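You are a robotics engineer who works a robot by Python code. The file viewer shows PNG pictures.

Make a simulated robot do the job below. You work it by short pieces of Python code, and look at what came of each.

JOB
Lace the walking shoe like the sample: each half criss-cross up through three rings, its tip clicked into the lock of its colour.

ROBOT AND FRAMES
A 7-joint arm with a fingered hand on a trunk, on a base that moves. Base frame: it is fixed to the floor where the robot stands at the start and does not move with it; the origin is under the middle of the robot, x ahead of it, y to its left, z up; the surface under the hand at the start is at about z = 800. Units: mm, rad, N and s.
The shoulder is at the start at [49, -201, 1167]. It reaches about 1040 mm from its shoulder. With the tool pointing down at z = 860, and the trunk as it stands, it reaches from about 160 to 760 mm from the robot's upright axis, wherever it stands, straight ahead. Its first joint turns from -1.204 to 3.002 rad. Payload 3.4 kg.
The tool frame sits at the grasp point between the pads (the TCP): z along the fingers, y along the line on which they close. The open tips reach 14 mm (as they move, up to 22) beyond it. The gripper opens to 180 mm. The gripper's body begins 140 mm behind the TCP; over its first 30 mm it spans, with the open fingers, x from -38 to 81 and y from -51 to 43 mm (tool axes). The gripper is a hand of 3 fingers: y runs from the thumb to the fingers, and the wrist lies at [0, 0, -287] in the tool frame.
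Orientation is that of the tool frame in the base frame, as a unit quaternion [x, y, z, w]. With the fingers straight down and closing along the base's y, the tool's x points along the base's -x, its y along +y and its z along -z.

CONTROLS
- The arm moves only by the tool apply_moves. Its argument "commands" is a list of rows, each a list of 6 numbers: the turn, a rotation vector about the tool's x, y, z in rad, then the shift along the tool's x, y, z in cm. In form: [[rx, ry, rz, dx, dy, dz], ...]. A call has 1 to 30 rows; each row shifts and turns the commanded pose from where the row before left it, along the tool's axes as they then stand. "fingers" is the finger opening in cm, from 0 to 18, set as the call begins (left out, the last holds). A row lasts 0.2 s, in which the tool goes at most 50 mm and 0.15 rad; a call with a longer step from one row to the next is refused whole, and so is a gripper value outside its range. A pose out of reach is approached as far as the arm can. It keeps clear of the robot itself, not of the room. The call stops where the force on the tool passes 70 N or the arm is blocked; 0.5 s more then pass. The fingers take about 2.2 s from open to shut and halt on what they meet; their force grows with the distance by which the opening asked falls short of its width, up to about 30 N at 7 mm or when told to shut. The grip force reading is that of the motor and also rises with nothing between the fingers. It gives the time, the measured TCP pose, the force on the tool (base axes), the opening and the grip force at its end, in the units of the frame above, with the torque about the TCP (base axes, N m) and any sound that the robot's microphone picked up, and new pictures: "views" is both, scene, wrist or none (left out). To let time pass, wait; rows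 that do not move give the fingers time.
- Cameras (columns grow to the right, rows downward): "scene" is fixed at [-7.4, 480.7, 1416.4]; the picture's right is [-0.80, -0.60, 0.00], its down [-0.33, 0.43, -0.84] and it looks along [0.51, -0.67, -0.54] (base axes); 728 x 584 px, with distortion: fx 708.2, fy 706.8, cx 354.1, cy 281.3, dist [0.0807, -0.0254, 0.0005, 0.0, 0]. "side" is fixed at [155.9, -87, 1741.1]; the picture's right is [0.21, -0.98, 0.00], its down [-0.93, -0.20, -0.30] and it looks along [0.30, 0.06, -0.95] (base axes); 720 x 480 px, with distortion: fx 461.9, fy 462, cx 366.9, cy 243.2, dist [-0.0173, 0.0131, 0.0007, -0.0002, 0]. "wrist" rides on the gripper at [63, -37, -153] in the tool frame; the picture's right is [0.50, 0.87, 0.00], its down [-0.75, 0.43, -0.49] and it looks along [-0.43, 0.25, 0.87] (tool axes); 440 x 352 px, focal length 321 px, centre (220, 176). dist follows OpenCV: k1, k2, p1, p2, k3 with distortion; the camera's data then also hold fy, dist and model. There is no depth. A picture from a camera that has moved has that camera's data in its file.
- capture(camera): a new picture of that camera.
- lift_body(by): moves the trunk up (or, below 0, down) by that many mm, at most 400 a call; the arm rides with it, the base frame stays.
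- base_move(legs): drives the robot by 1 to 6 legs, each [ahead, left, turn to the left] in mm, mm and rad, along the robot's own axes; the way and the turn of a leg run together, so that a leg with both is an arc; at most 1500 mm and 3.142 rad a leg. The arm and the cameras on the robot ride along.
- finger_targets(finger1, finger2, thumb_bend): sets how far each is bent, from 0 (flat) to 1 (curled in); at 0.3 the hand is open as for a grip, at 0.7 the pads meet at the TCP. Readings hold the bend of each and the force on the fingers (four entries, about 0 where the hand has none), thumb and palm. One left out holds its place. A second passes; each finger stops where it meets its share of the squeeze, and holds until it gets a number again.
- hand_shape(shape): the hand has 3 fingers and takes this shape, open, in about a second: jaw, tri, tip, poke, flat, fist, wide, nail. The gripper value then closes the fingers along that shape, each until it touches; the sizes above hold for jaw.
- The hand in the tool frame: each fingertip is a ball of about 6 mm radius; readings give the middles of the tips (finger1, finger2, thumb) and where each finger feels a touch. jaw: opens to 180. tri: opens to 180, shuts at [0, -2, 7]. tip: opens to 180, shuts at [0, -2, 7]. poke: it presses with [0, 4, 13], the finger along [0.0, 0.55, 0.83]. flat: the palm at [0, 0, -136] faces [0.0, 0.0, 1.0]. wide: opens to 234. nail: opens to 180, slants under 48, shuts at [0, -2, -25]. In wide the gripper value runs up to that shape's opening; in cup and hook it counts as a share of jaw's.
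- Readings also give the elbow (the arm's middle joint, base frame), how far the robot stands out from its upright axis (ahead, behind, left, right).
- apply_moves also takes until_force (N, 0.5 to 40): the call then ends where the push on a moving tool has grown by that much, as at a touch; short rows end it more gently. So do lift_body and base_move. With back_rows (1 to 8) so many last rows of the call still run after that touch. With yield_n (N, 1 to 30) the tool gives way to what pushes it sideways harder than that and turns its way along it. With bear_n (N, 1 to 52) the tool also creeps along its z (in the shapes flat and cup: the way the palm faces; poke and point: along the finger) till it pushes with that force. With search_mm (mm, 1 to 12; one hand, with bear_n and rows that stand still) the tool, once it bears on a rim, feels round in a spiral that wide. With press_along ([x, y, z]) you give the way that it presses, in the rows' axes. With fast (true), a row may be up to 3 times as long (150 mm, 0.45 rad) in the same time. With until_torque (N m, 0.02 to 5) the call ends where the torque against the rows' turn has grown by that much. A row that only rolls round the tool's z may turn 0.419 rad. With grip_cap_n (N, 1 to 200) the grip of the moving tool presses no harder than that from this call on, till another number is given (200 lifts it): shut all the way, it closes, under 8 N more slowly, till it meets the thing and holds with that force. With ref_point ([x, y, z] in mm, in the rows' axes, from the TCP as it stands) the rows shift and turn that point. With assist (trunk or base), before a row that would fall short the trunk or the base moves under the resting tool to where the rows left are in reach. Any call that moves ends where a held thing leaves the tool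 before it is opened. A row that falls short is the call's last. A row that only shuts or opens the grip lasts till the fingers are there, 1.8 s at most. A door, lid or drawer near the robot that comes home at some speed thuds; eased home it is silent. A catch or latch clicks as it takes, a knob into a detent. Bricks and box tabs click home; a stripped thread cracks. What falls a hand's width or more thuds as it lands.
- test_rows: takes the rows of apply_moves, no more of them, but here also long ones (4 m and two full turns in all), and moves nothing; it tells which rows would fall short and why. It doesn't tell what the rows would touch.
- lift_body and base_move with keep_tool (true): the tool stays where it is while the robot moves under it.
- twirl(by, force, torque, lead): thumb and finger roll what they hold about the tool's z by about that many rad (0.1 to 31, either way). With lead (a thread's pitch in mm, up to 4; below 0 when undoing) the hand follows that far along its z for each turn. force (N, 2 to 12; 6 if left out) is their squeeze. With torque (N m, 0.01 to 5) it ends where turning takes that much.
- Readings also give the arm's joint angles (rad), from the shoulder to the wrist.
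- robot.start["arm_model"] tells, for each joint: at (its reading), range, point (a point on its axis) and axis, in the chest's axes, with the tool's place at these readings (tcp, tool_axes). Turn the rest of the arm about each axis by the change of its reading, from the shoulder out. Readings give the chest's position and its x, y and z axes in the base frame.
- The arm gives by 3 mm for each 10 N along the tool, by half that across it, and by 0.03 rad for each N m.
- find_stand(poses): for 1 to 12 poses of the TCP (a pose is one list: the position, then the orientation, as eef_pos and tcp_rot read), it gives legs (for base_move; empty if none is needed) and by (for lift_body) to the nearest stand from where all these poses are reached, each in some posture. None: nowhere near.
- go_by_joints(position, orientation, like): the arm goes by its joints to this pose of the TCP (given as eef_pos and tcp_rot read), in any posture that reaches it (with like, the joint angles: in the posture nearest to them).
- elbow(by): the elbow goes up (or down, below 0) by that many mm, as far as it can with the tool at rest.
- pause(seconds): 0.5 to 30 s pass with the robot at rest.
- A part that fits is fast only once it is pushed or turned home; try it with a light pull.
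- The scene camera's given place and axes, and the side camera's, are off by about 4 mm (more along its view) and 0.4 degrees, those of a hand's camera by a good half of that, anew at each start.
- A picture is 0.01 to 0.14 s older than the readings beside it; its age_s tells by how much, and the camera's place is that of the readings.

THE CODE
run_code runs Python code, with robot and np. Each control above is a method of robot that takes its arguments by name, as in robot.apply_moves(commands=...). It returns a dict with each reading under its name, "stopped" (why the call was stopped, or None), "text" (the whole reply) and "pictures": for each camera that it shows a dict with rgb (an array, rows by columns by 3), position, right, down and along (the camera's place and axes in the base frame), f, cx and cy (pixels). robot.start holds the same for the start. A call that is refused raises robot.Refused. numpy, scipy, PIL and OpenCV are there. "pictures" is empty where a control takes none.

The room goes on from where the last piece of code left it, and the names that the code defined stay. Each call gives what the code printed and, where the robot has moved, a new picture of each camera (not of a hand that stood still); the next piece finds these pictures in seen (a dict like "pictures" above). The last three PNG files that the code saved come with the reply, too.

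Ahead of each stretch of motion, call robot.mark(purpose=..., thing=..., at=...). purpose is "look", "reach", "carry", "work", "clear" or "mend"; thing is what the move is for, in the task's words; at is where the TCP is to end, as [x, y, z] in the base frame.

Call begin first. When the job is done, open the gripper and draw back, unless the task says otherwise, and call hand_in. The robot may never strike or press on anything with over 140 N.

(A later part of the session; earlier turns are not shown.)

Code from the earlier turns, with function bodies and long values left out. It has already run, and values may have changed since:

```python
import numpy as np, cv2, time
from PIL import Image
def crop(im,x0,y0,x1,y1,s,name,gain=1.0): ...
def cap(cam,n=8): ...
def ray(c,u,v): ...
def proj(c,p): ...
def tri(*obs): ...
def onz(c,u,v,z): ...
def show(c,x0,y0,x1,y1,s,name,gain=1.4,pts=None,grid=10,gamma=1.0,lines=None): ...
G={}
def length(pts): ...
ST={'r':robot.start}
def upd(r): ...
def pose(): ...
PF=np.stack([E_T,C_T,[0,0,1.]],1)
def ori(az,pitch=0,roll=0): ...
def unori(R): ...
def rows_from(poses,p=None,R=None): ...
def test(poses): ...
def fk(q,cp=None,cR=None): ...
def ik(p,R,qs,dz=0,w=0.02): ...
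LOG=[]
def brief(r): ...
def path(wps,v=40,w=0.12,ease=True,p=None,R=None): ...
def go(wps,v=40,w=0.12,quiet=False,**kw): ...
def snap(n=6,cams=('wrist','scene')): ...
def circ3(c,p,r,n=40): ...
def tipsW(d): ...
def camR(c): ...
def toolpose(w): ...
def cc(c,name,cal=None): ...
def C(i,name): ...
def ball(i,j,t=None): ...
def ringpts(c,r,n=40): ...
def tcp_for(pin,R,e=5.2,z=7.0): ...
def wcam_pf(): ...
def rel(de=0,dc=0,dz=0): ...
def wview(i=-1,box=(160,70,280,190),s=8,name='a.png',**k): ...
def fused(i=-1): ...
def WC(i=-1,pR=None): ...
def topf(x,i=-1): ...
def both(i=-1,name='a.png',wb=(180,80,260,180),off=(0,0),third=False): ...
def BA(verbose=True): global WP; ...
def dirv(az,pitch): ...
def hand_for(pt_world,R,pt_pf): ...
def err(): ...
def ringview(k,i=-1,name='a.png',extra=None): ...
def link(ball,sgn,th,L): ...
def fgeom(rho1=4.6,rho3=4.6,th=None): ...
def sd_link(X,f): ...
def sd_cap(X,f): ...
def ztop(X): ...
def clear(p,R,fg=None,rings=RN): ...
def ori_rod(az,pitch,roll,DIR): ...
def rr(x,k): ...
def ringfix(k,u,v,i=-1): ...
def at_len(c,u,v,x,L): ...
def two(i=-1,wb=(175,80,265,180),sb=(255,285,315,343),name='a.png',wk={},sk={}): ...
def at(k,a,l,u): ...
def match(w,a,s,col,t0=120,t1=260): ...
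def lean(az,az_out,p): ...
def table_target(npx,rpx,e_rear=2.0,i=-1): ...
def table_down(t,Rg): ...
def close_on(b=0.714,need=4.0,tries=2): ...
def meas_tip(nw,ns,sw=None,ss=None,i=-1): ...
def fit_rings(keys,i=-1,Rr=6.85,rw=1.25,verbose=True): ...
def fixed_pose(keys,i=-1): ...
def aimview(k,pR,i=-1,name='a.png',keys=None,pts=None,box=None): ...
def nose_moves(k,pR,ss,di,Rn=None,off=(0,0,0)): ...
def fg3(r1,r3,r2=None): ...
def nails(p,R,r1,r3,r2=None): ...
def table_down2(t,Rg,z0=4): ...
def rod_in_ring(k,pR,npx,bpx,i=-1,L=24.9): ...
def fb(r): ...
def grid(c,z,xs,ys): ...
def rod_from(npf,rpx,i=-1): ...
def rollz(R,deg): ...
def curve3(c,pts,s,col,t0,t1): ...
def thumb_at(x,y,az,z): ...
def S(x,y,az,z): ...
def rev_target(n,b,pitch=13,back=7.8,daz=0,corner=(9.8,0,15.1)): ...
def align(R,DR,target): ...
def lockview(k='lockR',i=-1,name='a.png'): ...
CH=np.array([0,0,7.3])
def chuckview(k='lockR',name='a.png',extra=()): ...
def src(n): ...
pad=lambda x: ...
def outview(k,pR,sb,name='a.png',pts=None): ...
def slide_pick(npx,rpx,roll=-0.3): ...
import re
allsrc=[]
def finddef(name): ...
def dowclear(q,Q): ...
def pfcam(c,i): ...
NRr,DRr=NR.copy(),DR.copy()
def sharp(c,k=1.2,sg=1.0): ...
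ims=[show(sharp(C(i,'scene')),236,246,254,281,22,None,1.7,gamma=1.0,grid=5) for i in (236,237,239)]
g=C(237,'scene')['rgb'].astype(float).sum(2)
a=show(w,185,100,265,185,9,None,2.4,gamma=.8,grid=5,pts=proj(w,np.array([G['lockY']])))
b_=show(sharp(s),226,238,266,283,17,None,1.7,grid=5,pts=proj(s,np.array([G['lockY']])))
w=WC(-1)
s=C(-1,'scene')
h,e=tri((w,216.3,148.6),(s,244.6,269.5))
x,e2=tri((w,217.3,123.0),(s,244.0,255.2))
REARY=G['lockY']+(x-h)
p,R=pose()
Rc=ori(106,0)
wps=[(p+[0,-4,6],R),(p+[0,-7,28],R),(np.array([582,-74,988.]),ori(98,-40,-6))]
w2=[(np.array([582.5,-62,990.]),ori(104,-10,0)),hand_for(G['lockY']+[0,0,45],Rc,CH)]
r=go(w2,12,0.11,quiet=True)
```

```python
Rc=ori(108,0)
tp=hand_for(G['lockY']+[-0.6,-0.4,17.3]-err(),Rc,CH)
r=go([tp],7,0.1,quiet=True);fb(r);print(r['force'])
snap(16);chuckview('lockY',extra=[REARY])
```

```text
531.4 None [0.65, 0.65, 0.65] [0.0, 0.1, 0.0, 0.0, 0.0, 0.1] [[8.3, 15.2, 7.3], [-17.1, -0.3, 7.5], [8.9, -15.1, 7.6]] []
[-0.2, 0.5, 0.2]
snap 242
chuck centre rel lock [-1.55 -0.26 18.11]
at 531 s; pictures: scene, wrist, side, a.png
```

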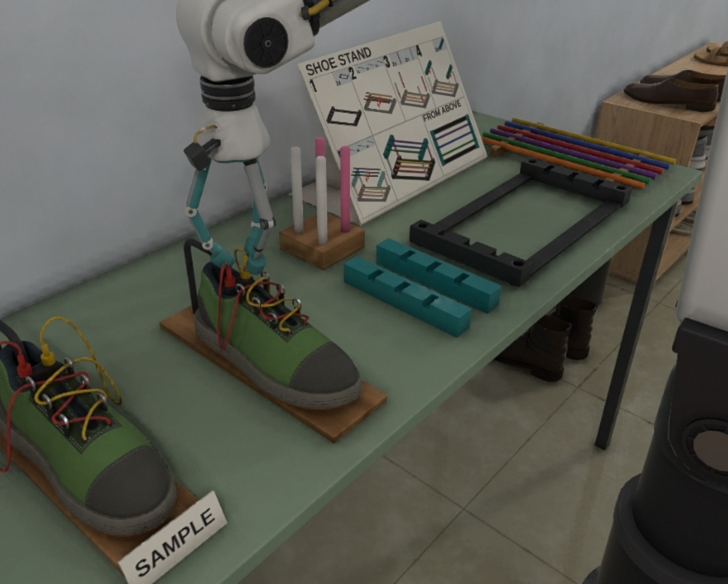

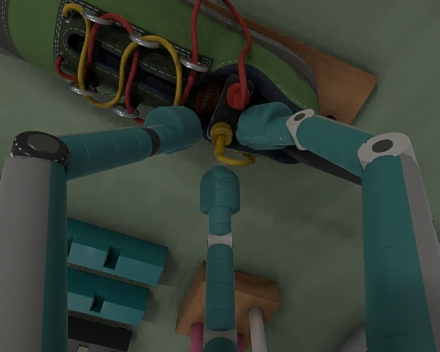

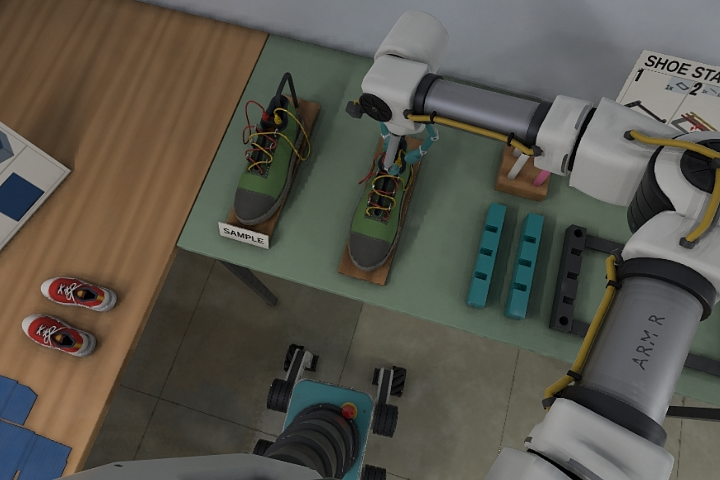

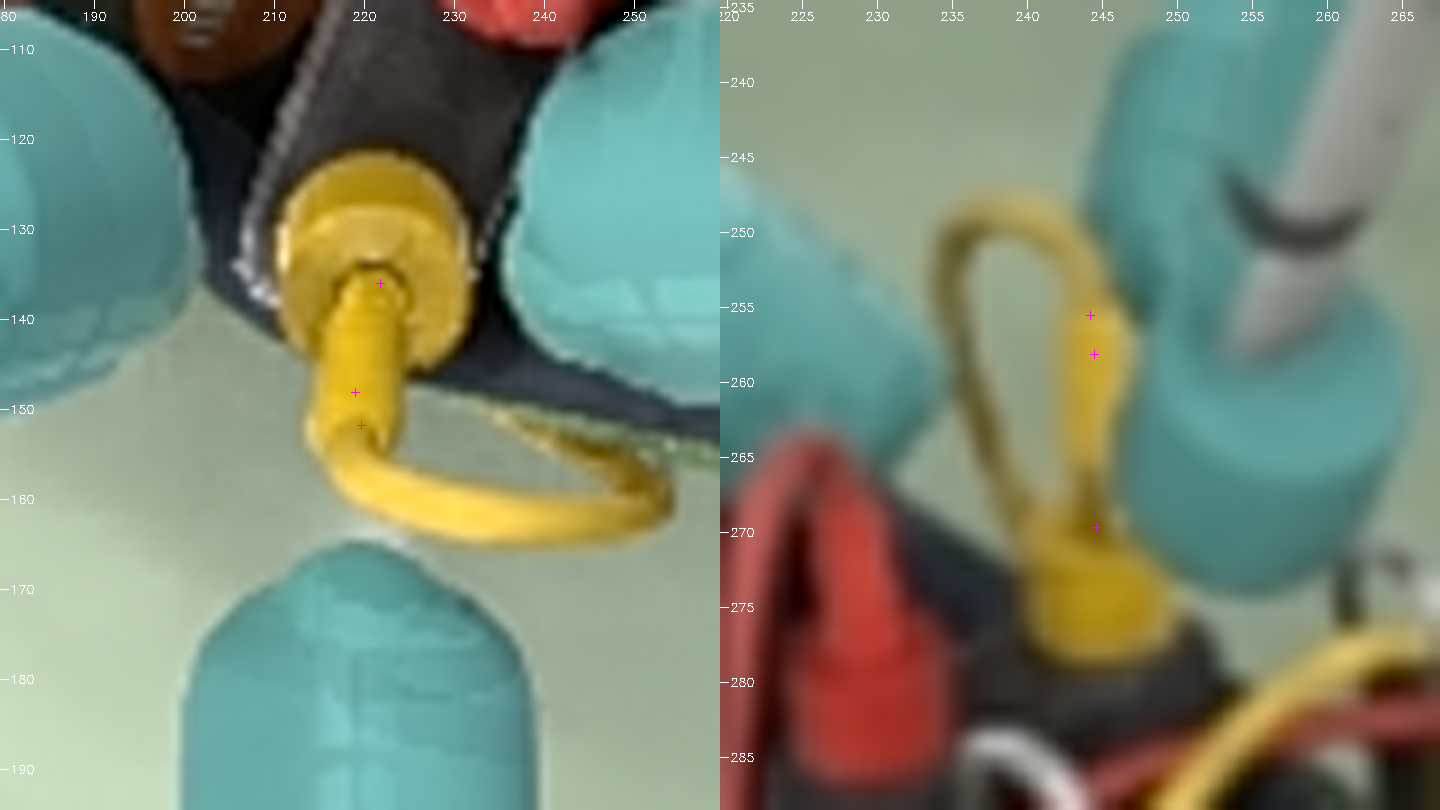

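```python
p,R=pose()
r=upd(robot.apply_moves(commands=rows_from([(p+[0.6,-0.6,-0.4],R)])));fb(r)
r=upd(robot.finger_targets(thumb_bend=0.703,finger1=0.703,finger2=0.703));fb(r);print(r['force'],r['gripper_force'])
cap('wrist',4)
snap(12);chuckview('lockY')
for i in range(150,168): print(i,LOG[i]['r']['clock'],(fused(i)[0]+fused(i)[1]@PF@CH-G['lockR']).round(1),LOG[i]['r']['force'],LOG[i]['r']['bend'],LOG[i]['r']['finger forces'])
```

```text
532.0 None [0.65, 0.65, 0.65] [0.0, 0.0, 0.1, 0.0, 0.0, 0.0] [[8.3, 15.2, 7.3], [-17.1, -0.3, 7.5], [8.9, -15.1, 7.6]] []
533.4 None [0.69, 0.69, 0.7] [3.4, 2.9, 0.0, 0.0, 5.2, 0.1] [[3.6, 7.9, 8.0], [-7.0, 0.3, 6.9], [2.7, -5.9, 7.6]] [[1.9, 2.6, 8.7], [-2.9, 1.4, 6.1], [1.1, -1.2, 8.2]]
[-0.2, 0.3, 0.5] 6.2
snap 243
chuck centre rel lock [ 0.39 -0.46 16.92]
150 343.4 [-1.2  0.4 23.6] [0.2, 0.1, -0.2] [0.69, 0.65, 0.68] [0.1, 0.0, 0.0, 0.1, 0.0, 0.0]
151 344.3 [-1.2  0.4 23.6] [-0.1, 0.2, -0.3] [0.67, 0.65, 0.64] [0.1, 0.0, 0.0, 0.0, 0.0, 0.1]
152 347.2 [ 0.2 -1.1 16.4] [0.1, -0.8, -0.4] [0.66, 0.65, 0.61] [0.0, 0.0, 0.0, 0.1, 0.1, 0.1]
153 348.4 [-0.4 -0.5 17.2] [-0.3, 0.3, 0.9] [0.68, 0.68, 0.68] [0.0, 0.0, 0.0, 0.0, 0.1, 0.0]
154 349.7 [-0.5 -0.6 17.4] [0.0, -0.5, 0.5] [0.7, 0.69, 0.7] [4.3, 4.1, 0.0, 0.0, 4.1, 0.0]
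155 351.4 [-0.2 -0.7 16.7] [0.3, -1.5, -0.3] [0.69, 0.7, 0.71] [8.4, 8.2, 0.0, 0.0, 9.9, 0.0]
156 352.9 [-2.4  0.5 12.4] [0.0, -0.7, 6.1] [0.69, 0.7, 0.71] [9.4, 9.7, 0.0, 0.0, 11.0, 0.1]
157 354.1 [-1.3  0.2  7.5] [-0.3, -0.6, 6.6] [0.69, 0.7, 0.71] [9.4, 9.2, 0.1, 0.0, 11.6, 0.1]
158 355.5 [-0.4 -1.7  8. ] [-1.2, 0.7, -0.1] [0.69, 0.7, 0.71] [9.6, 8.3, 0.1, 0.1, 10.3, 0.0]
159 357.1 [-0.5 -0.8 11.9] [-0.4, -1.2, 0.3] [0.69, 0.7, 0.71] [8.7, 8.0, 0.0, 0.0, 9.9, 0.0]
160 359.2 [-1.2 -0.9 17.1] [-0.2, -0.2, 0.7] [0.69, 0.7, 0.71] [9.7, 8.4, 0.0, 0.0, 10.0, 0.0]
161 360.1 [-1.8  0.3 20. ] [0.0, -0.6, -0.1] [0.69, 0.7, 0.71] [9.5, 8.4, 0.1, 0.0, 9.9, 0.0]
162 360.1 [-1.8  0.3 20. ] [0.0, -0.6, -0.1] [0.69, 0.7, 0.71] [9.5, 8.4, 0.1, 0.0, 9.9, 0.0]
163 362.5 [-0.5 -0.8 11.8] [-1.3, 0.4, 3.8] [0.7, 0.7, 0.72] [7.2, 6.2, 0.0, 0.0, 6.5, 0.1]
164 363.9 [-0.4 -1.5  9.1] [-0.3, -1.0, 5.4] [0.69, 0.7, 0.72] [9.2, 8.0, 0.0, 0.0, 8.7, 0.1]
165 364.9 [-0.3 -1.3  6.2] [0.0, -1.1, 6.6] [0.69, 0.7, 0.72] [9.1, 8.1, 0.1, 0.1, 9.3, 0.0]
166 366.5 [ 0.8 -1.1  7.2] [-1.4, -0.6, 3.6] [0.7, 0.7, 0.7] [9.9, 9.3, 0.1, 0.1, 8.8, 0.1]
167 368.0 [ 1.2 -0.5  8.9] [-0.2, -1.4, -0.6] [0.7, 0.7, 0.7] [8.7, 7.9, 0.1, 0.0, 8.0, 0.0]
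at 533 s; pictures: scene, wrist, side, a.png
```

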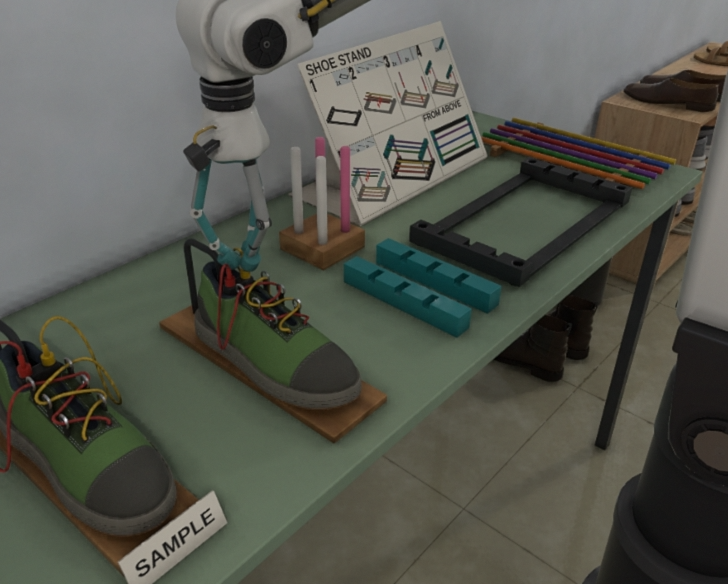

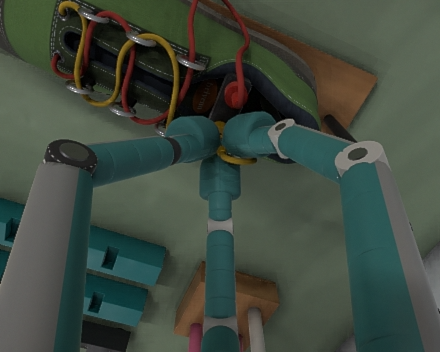

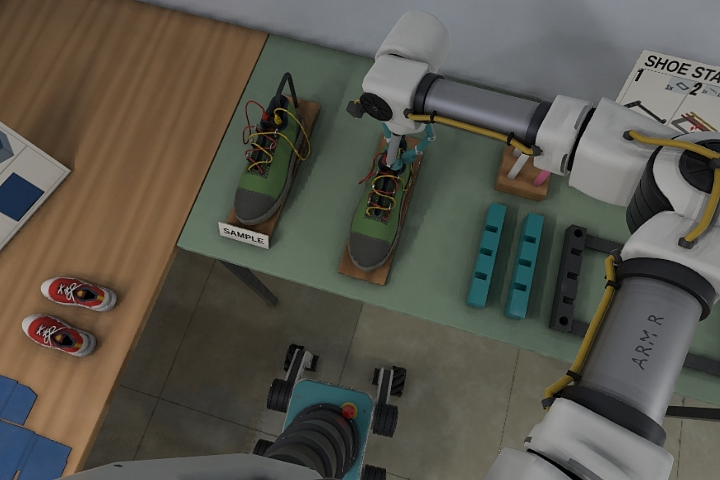

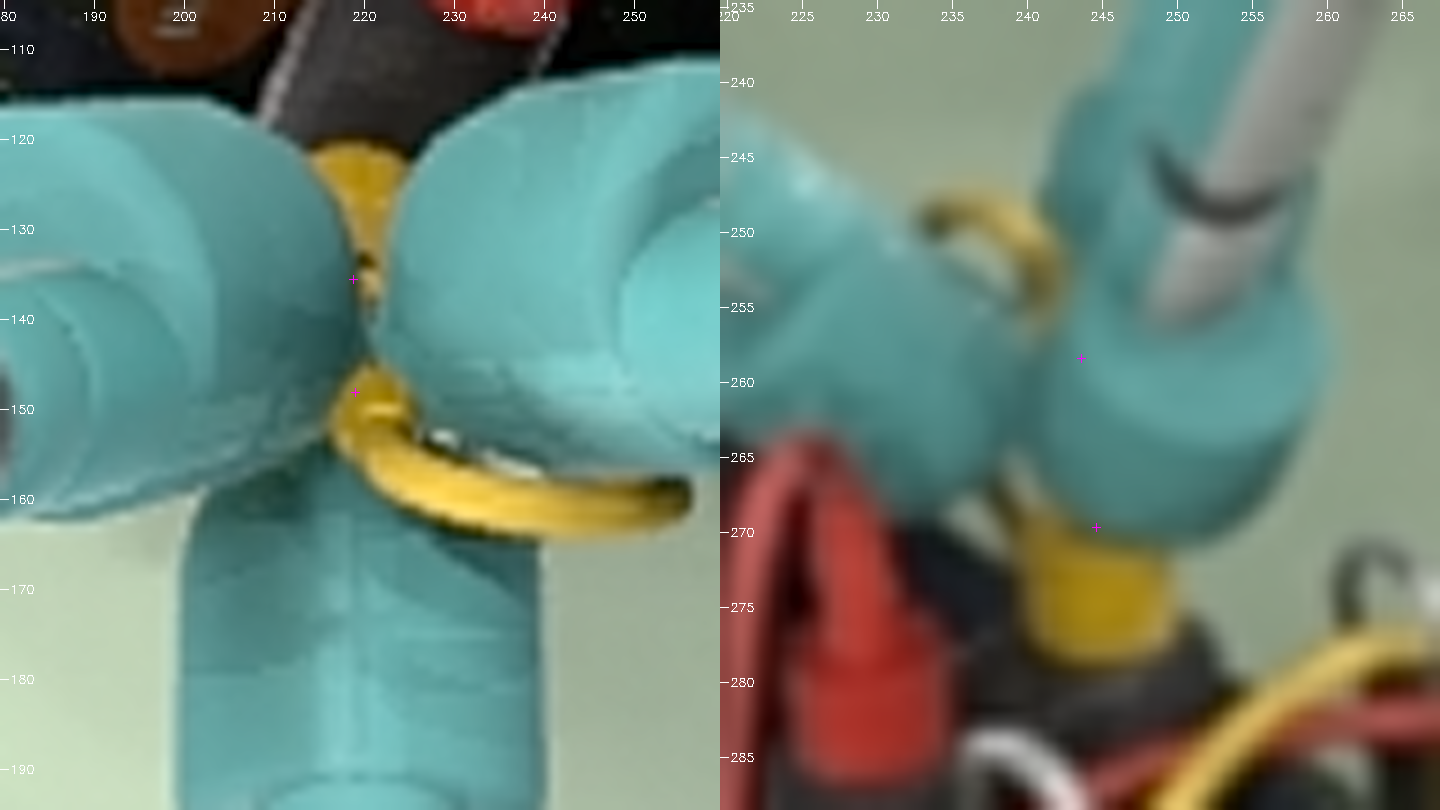

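```python
p,R=pose()
r=upd(robot.apply_moves(commands=rows_from([(p+[-0.7,-0.6,0],R)]),grip_cap_n=24));fb(r)
r=upd(robot.finger_targets(thumb_bend=0.712,finger1=0.712,finger2=0.712));fb(r);print(r['force'],r['gripper_force'])
snap(8);chuckview('lockY','b.png')
ff=r['finger forces']
if min(ff[0],ff[1],ff[4])>5:
    p,R=pose()
    robot.mark(purpose='work',thing='yellow tip, press home into the yellow lock',at=[582,-59,937])
    rows=rows_from([(p+[0,0,-1.25*(i+1)],R) for i in range(9)])
    r=upd(robot.apply_moves(commands=rows+[[0]*6]*2,until_force=11));brief(r);fb(r)
    snap(8);chuckview('lockY')
```

```text
534.3 None [0.7, 0.7, 0.7] [3.7, 2.8, 0.0, 0.0, 3.5, 0.0] [[4.0, 5.1, 6.9], [-6.6, 1.8, 8.1], [3.8, -7.4, 8.1]] [[0.9, 1.8, 6.7], [-2.2, -0.4, 8.0], [2.9, -2.5, 8.1]]
535.6 None [0.71, 0.7, 0.71] [0.0, 0.0, 0.0, 0.0, 0.0, 0.0] [[-0.5, 4.3, 6.4], [-5.9, -5.5, 6.5], [2.0, -3.7, 6.6]] []
[0.3, 0.3, -0.3] 0.1
snap 244
chuck centre rel lock [-0.5  -1.42 16.04]
at 537 s; pictures: scene, wrist, side, b.png
```

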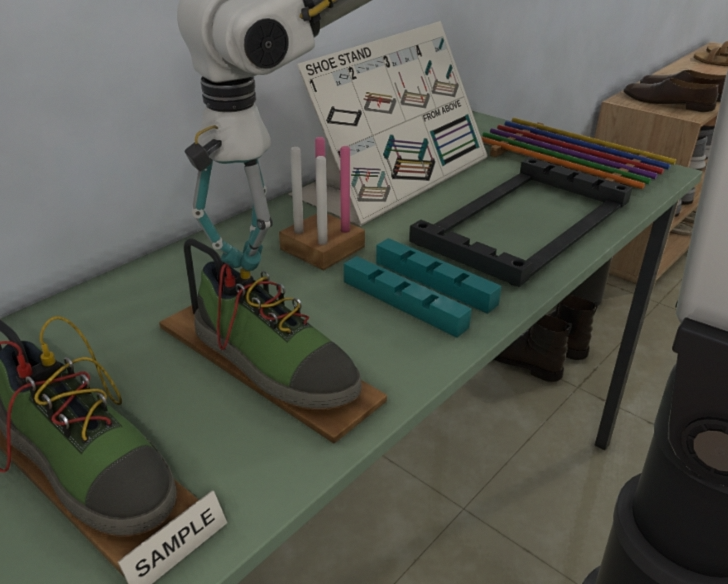

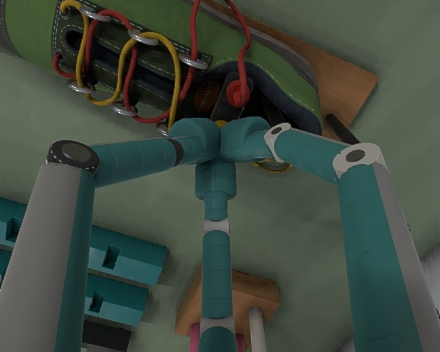

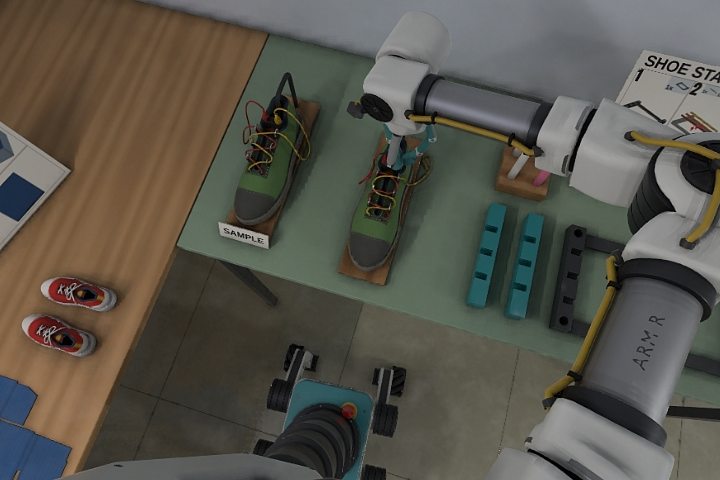

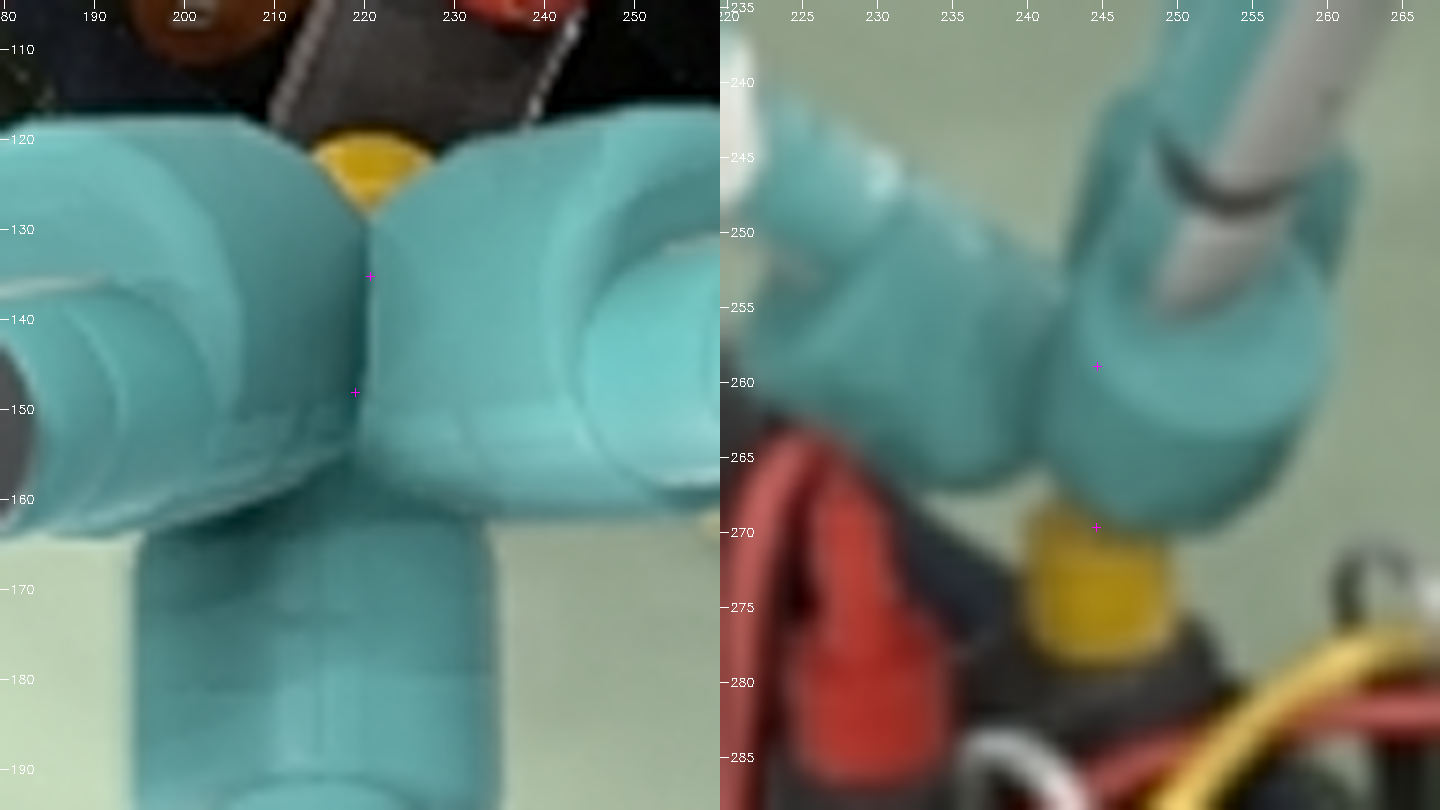

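```python
print(ST['r']['text'])
snap(16)
sd=cc(cap('side',24),'side');show(sd,370,125,460,215,10,'a.png',1.8,gamma=.85,grid=10);
show(WC(-1),200,100,360,230,6,'b.png',2.2,gamma=.85,grid=10);
show(C(-1,'scene'),200,225,330,345,7,'c.png',1.7,gamma=.9,grid=10);
```

```text
clock: 535.6
eef_pos: [581.7, -58.6, 947.0]
tcp_rot: [0.777, 0.63, -0.001, -0.001]
force: [0.3, 0.3, -0.3]
mean force: [-0.03, 0.04, 0.08]
ft_torque: [0.0, -0.02, -0.02]
grip_width: 0.1
gripper_force: 0.1
shape: fingers
bend: [0.71, 0.7, 0.71]
finger forces: [0.0, 0.0, 0.0, 0.0, 0.0, 0.0]
fingertips: [[1.7, 4.0, 6.4], [-7.8, -1.8, 6.5], [-0.1, -4.2, 6.6]]
joint angles: [1.552, 0.463, -1.874, 1.7, 1.508, -1.264, 1.459]
elbow: [376.5, -345.0, 1347.7]
trunk travel left (down, up): [-471.0, 71.0]
robot x, y, heading: [-0.8, -0.8, -0.0]
stands out: [630.0, 256.0, 239.0, 426.0]
chest position: [5.9, -4.4, 1364.2]
chest axes: [[1.0, 0.0, -0.0061], [0.0, 1.0, 0.0031], [0.0061, -0.0031, 1.0]]
snap 245
at 538 s; pictures: a.png, b.png, c.png
```

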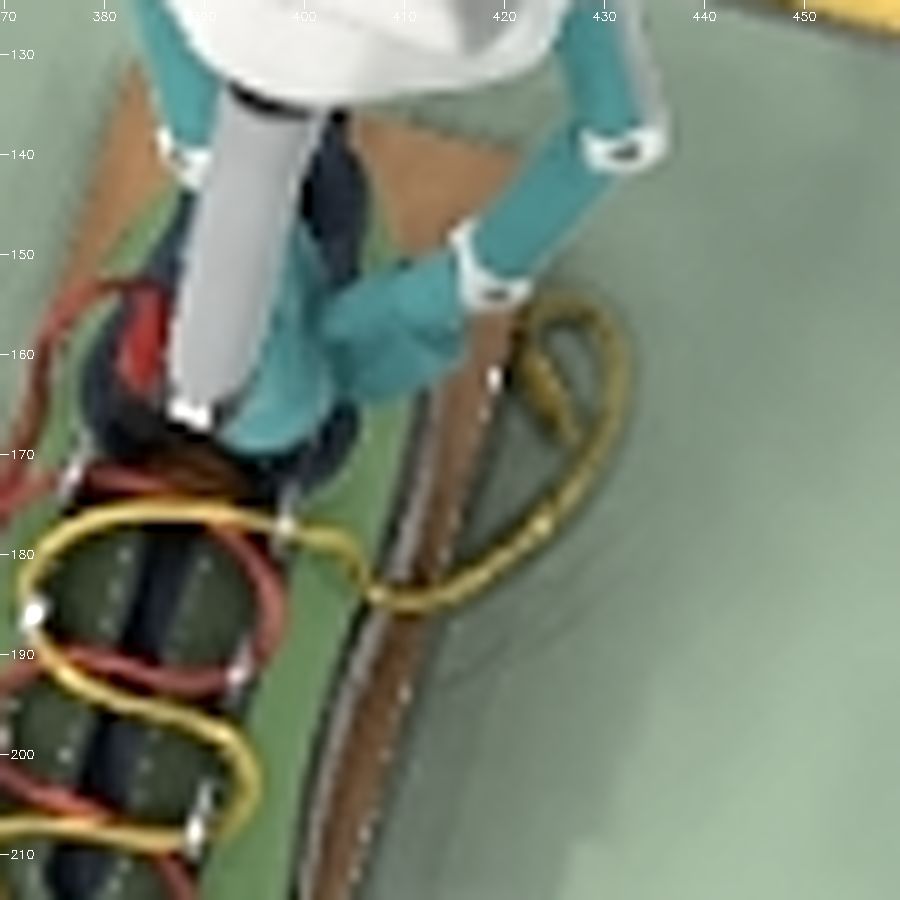

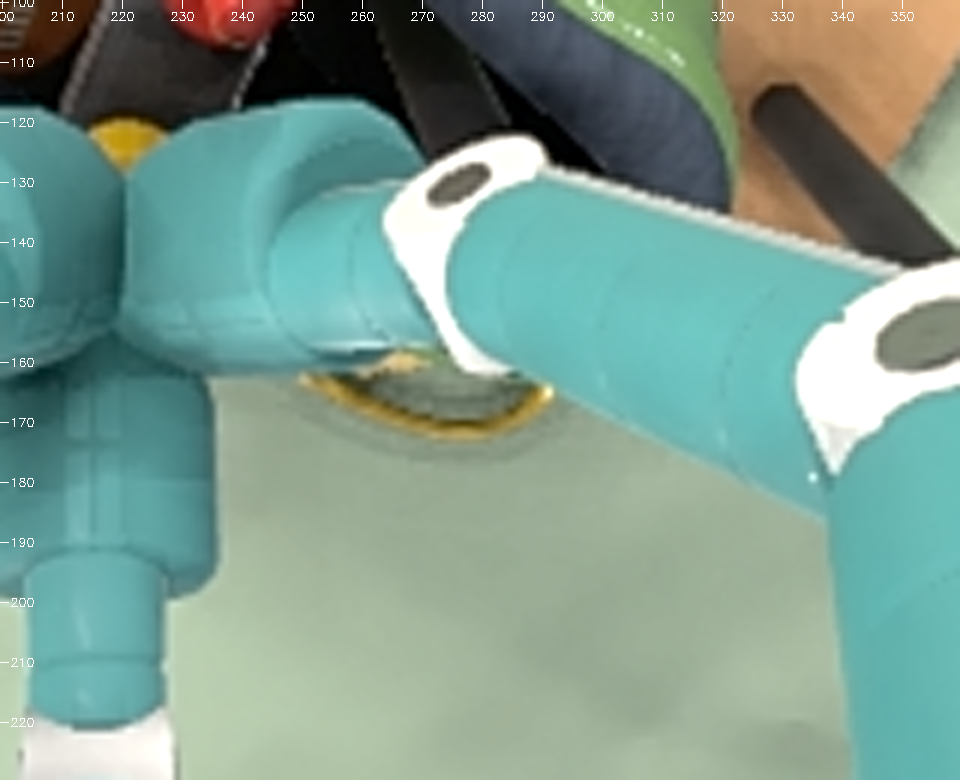

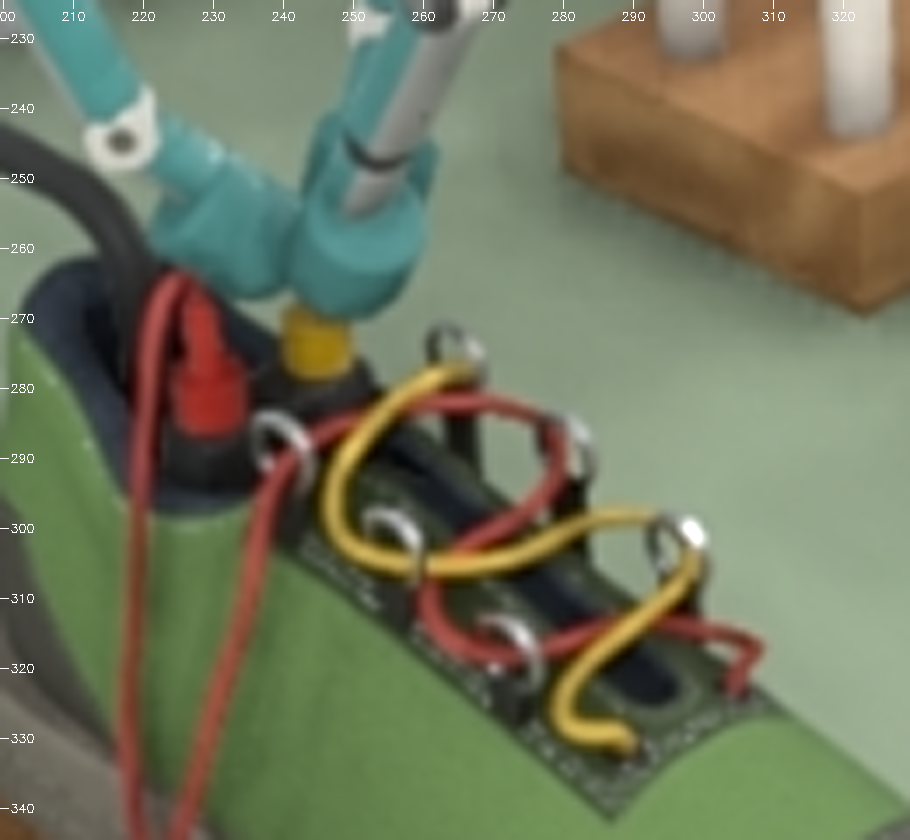

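```python
sd=cc(cap('side',48),'side');show(sharp(sd),408,145,440,190,22,'a.png',2.0,gamma=.85,grid=5);
for nm,px in (('rear',(422.4,159.5)),('sleeve end',(425.3,166.0)),('nose',(427.3,169.7)),('loop top',(426,154.6)),('loop r',(431.5,162)),('lace',(429,170.5)),('lace2',(424,177))):
    print(nm,onz(sd,*px,802.8))
for px in ((419.2,162),(416.5,175),(413.3,186),(421.5,152)): print('board',onz(sd,*px,812),onz(sd,*px,815))
for nm in ('table_target','table_down2','slide_pick','meas_tip','fgeom','sd_link','sd_cap'):
    o=finddef(nm);print(o[1] if o else nm+' ??\n',end='')
```

```text
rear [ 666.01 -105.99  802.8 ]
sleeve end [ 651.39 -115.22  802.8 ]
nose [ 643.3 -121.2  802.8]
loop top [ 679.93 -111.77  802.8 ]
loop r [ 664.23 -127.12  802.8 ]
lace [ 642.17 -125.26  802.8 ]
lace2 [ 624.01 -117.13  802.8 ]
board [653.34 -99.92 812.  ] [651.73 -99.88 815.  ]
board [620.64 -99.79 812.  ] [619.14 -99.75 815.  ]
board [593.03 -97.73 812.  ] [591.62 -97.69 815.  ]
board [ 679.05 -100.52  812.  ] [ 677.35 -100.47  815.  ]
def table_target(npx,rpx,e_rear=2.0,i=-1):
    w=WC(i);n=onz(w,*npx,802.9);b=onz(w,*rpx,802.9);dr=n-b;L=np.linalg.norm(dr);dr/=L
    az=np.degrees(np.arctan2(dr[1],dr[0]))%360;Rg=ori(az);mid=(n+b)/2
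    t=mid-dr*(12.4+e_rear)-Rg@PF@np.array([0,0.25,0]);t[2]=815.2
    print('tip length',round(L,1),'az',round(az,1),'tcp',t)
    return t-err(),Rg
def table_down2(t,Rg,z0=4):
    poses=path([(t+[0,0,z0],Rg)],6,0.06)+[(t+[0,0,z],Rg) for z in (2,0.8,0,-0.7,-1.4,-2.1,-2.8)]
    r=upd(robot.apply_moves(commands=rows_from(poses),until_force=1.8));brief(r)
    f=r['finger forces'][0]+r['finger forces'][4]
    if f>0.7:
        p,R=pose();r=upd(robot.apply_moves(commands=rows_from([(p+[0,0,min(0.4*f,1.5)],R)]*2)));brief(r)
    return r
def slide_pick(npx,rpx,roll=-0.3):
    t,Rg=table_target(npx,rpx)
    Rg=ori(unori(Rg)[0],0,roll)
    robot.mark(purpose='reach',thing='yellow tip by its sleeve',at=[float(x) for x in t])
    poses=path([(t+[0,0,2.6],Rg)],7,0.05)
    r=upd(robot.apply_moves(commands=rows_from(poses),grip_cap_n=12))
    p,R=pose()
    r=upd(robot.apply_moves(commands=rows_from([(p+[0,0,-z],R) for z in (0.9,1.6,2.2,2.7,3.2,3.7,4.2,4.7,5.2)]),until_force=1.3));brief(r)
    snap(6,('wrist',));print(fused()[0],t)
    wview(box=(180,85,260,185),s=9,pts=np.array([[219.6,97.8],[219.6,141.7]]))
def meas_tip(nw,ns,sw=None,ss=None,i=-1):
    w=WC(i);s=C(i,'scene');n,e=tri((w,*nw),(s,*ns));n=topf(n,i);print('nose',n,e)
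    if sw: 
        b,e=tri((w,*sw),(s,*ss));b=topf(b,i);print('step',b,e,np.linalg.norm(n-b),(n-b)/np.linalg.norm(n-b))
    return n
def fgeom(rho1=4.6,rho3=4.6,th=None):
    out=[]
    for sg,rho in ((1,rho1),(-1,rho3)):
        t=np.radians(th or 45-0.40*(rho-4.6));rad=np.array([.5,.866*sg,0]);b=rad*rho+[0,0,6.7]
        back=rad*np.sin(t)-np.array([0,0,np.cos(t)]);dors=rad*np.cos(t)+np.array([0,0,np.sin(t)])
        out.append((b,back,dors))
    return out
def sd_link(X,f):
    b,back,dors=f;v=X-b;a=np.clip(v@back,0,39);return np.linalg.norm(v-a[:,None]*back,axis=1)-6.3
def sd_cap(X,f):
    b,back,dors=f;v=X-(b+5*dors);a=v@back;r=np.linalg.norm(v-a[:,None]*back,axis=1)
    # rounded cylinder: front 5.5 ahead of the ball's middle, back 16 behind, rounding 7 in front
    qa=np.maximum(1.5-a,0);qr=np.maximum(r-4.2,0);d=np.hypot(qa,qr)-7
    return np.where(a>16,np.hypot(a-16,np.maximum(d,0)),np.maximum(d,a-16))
at 538 s; pictures: a.png
```

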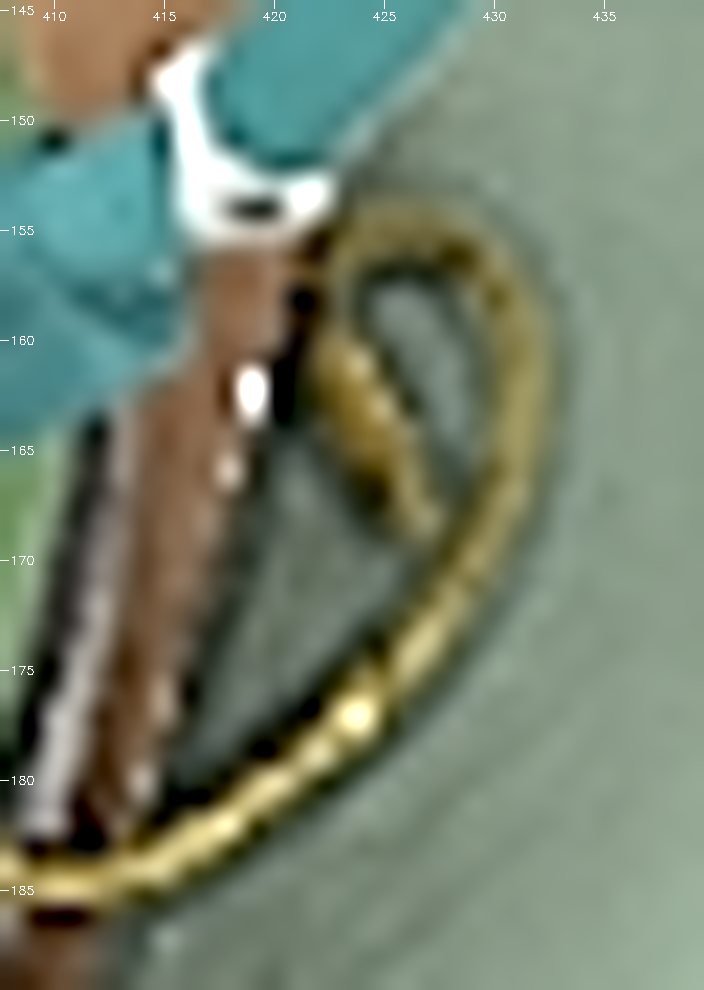

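```python
for n_,s_ in allsrc:
    if 'hand_shape' in s_: print(n_,re.findall(r'hand_shape\([^)]*\)',s_))
def grid_lines(c,z,xs,ys):
    L=[]
    for x in xs: L.append(proj(c,np.array([[x,y,z] for y in np.linspace(ys[0],ys[-1],12)])))
    for y in ys: L.append(proj(c,np.array([[x,y,z] for x in np.linspace(xs[0],xs[-1],12)])))
    return L
w=WC(236);show(w,160,110,400,290,5,'a.png',2.0,gamma=.8,grid=20);
w2_=WC(242);show(w2_,200,20,400,180,5,'b.png',2.0,gamma=.8,grid=20);
w3=WC(240);show(w3,160,90,400,300,5,'c.png',2.0,gamma=.8,grid=20);
```

```text
at 538 s; pictures: a.png, b.png, c.png
```

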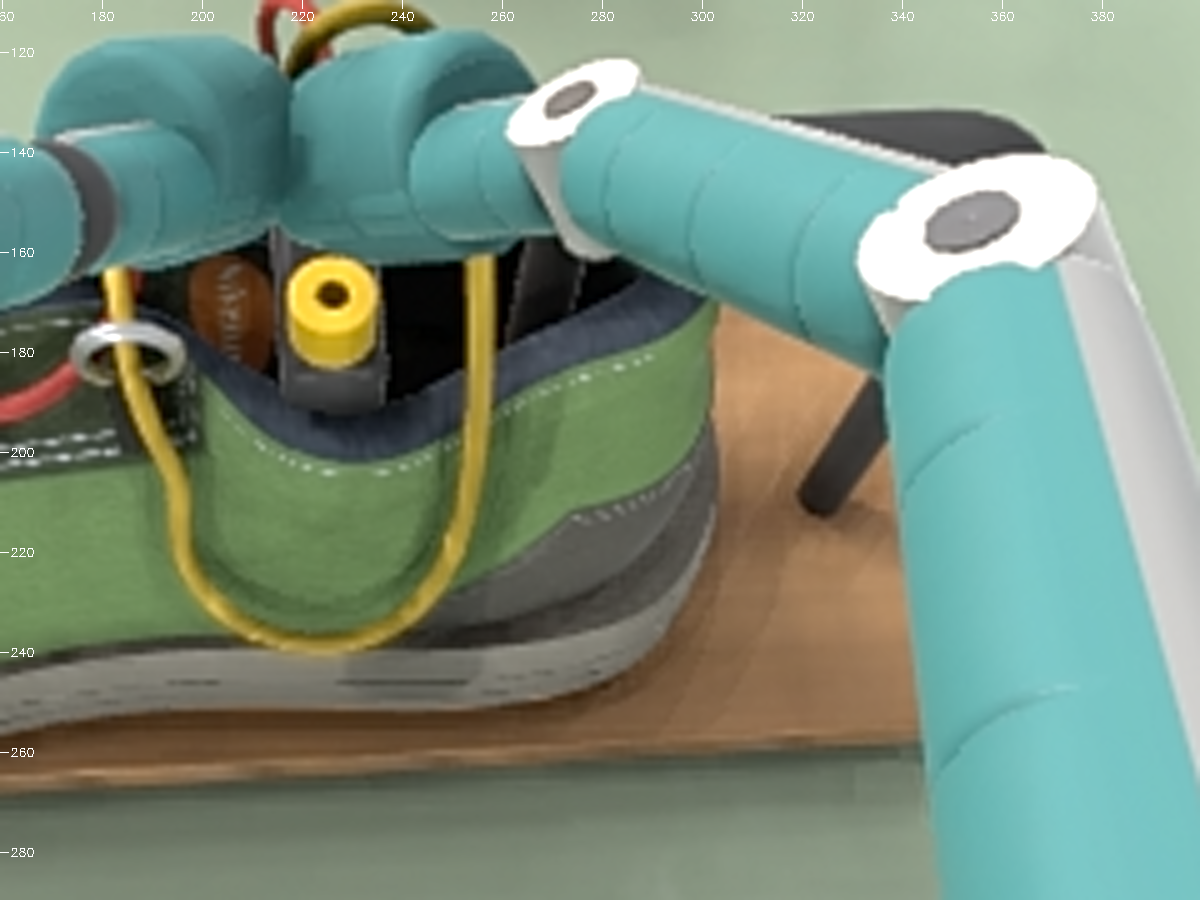

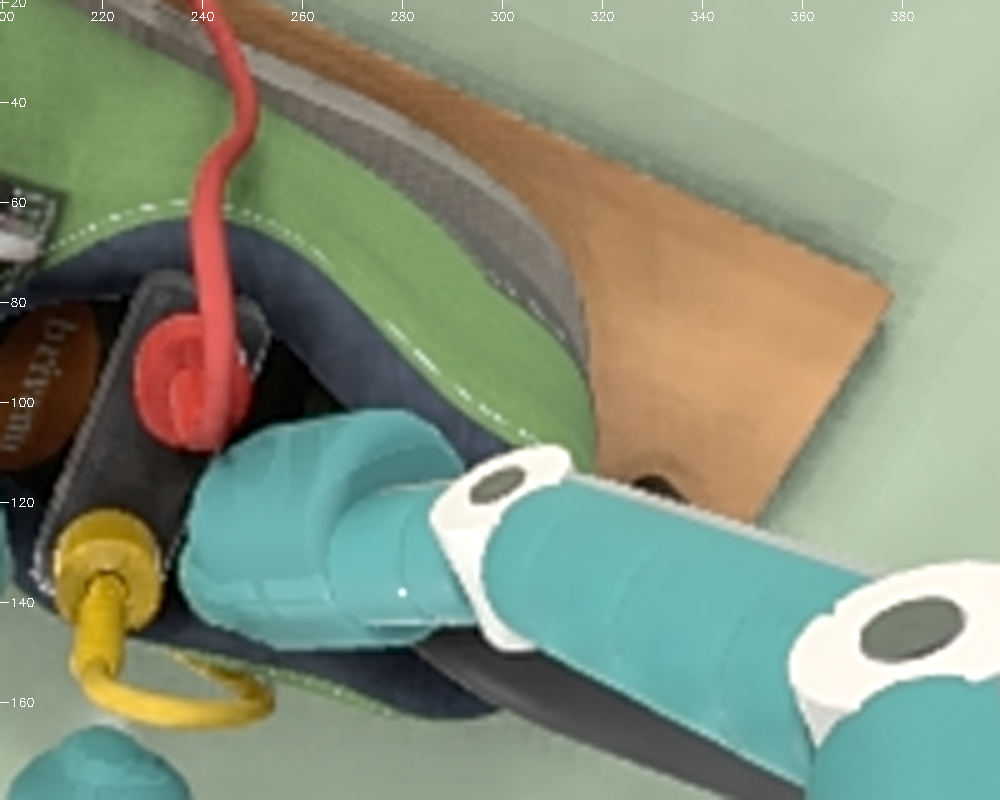

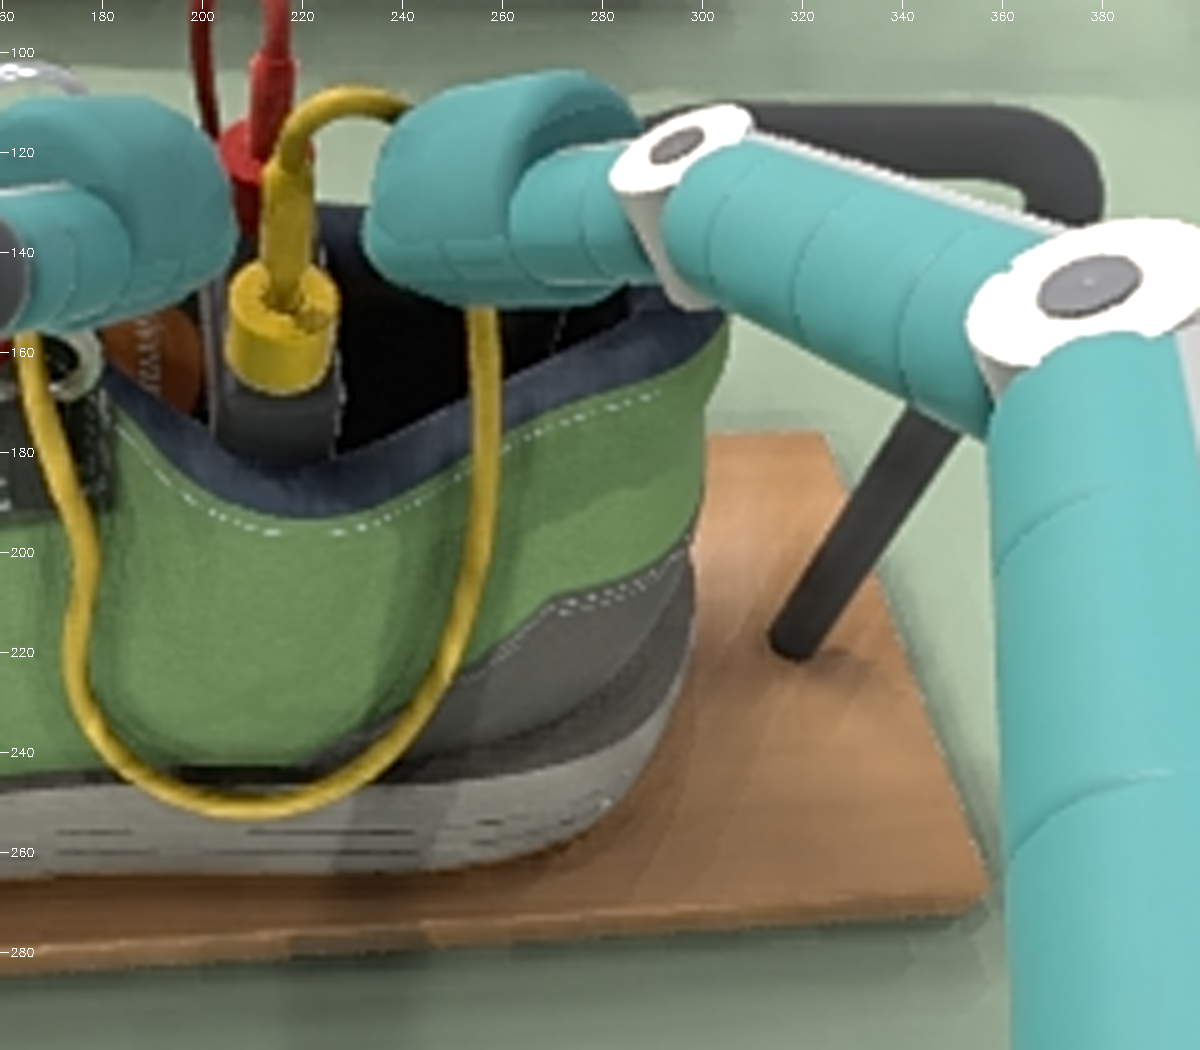

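```python
print('post',tri((WC(240),318.5,218.5),(WC(236),323.5,209.5),(WC(245),329.5,117.5)))
print('board far corner',tri((WC(240),324,176),(WC(242),378,78)))
for zb in (805,808):
    print(zb,'edge',[onz(WC(240),u,v,zb).round(1) for u,v in ((170,279.5),(220,276),(270,273.5),(320,270.5),(357,268))])
print('edge bottom',[onz(WC(240),u,v,800).round(1) for u,v in ((170,283.7),(220,280.5),(270,277.5),(320,274.5))])
print('sole',[onz(WC(240),u,v,807).round(1) for u,v in ((170,264.5),(210,264),(245,264),(265,260),(280,254),(290,241))])
print('heel back',onz(WC(240),305,156,905),onz(WC(242),319,108,880))
for n_,s_ in allsrc[:12]: print(n_,s_[:150].replace('\n',' | '))
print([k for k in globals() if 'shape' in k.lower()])
```

```text
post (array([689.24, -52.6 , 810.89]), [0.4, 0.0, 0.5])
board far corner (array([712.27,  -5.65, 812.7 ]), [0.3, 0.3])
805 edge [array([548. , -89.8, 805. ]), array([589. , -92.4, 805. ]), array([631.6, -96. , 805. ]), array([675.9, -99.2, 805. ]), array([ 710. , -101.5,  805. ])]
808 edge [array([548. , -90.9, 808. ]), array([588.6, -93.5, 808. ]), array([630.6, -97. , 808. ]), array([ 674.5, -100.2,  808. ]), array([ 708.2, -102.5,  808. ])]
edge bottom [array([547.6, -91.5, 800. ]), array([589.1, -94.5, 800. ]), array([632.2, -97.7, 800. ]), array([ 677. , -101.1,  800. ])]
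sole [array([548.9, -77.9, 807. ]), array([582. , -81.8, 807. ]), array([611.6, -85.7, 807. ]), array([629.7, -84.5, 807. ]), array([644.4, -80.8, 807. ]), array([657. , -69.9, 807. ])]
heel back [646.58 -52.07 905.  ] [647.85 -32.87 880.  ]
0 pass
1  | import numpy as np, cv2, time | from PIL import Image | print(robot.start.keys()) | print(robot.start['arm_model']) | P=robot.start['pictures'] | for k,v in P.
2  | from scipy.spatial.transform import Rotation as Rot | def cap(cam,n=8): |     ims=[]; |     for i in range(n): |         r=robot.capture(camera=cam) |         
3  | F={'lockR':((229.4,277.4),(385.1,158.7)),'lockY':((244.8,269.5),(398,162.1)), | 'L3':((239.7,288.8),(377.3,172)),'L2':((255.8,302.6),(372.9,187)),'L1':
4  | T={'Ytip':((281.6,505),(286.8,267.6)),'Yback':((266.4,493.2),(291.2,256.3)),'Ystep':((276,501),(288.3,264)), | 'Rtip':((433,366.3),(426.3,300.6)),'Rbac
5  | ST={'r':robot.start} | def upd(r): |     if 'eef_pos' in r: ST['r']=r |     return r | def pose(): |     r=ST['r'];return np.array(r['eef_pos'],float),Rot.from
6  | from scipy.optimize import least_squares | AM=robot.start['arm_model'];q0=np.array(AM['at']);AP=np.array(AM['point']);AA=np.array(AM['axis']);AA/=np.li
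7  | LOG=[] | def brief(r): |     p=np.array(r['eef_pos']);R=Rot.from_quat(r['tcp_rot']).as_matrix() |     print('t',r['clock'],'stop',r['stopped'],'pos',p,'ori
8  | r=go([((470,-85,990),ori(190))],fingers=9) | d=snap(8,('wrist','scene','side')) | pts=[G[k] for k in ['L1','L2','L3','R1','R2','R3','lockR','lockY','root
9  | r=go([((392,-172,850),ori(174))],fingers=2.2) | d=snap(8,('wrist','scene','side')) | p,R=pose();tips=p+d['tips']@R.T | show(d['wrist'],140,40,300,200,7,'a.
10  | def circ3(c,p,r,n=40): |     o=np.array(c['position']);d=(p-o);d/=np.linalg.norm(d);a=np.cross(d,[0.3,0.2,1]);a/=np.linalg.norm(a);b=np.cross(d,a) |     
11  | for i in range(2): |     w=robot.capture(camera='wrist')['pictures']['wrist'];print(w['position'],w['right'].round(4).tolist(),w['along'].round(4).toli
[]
at 538 s; pictures: none, as the robot has not moved
```

```python
p,R=pose();Rh=ori(100)
robot.mark(purpose='mend',thing='yellow lace, hook it away from the board',at=[622,-126,815])
r=upd(robot.finger_targets(finger1=0.657,thumb_bend=0.657,finger2=0.657));fb(r)
wps=[(p+[0,-1,14],R),(np.array([600,-100,966.]),ori(104)),(np.array([620,-128,945.]),Rh),(np.array([622,-128,850.]),Rh)]
test(wps+[(np.array([622,-126,814.]),Rh),(np.array([515,-200,815.]),ori(82))])
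r=go(wps,18,0.1,grip_cap_n=12);fb(r)
snap(16)
w=WC(-1)
xs=np.arange(600,691,10);ys=np.arange(-140,-89,10)
show(w,160,70,320,190,7,'a.png',2.4,gamma=.8,grid=10,pts=proj(w,np.array([[x,y,802] for x in xs for y in ys])));
print(proj(w,np.array([[600,-140,802],[600,-90,802],[690,-90,802]])))
```

```text
538.5 None [0.65, 0.65, 0.65] [0.0, 0.1, 0.1, 0.0, 0.0, 0.0] [[8.1, 15.1, 7.4], [-17.3, 0.6, 7.0], [8.8, -14.8, 7.0]] []
every row is in reach
fingertips at the last pose, as now bent (base frame): [[531.0, -194.0, 809.0], [513.0, -217.0, 809.0], [501.0, -190.0, 809.0]]
t 541.4 stop None pos [ 622.  -128.9  849.8] ori [100.05  -0.06   0.15] F [-0.4, -0.5, 0.2] w 15.2 bend [0.65, 0.65, 0.65] ff [0.1, 0.0, 0.1, 0.0, 0.1, 0.0]
   tips [[14.6, 9.0, 7.4], [-14.7, 9.2, 7.0], [0.2, -17.2, 7.0]] q [ 1.41  0.47 -1.93  1.46  1.47 -1.13  1.38]
    joints allow a turn about the tool's z of: [1.571, -4.363]
541.4 None [0.65, 0.65, 0.65] [0.1, 0.0, 0.1, 0.0, 0.1, 0.0] [[8.1, 15.1, 7.4], [-17.3, 0.6, 7.0], [8.8, -14.8, 7.0]] []
snap 246
[[183.4  132.41]
 [193.19  55.3 ]
 [336.72  81.7 ]]
at 541 s; pictures: scene, wrist, side, a.png
```

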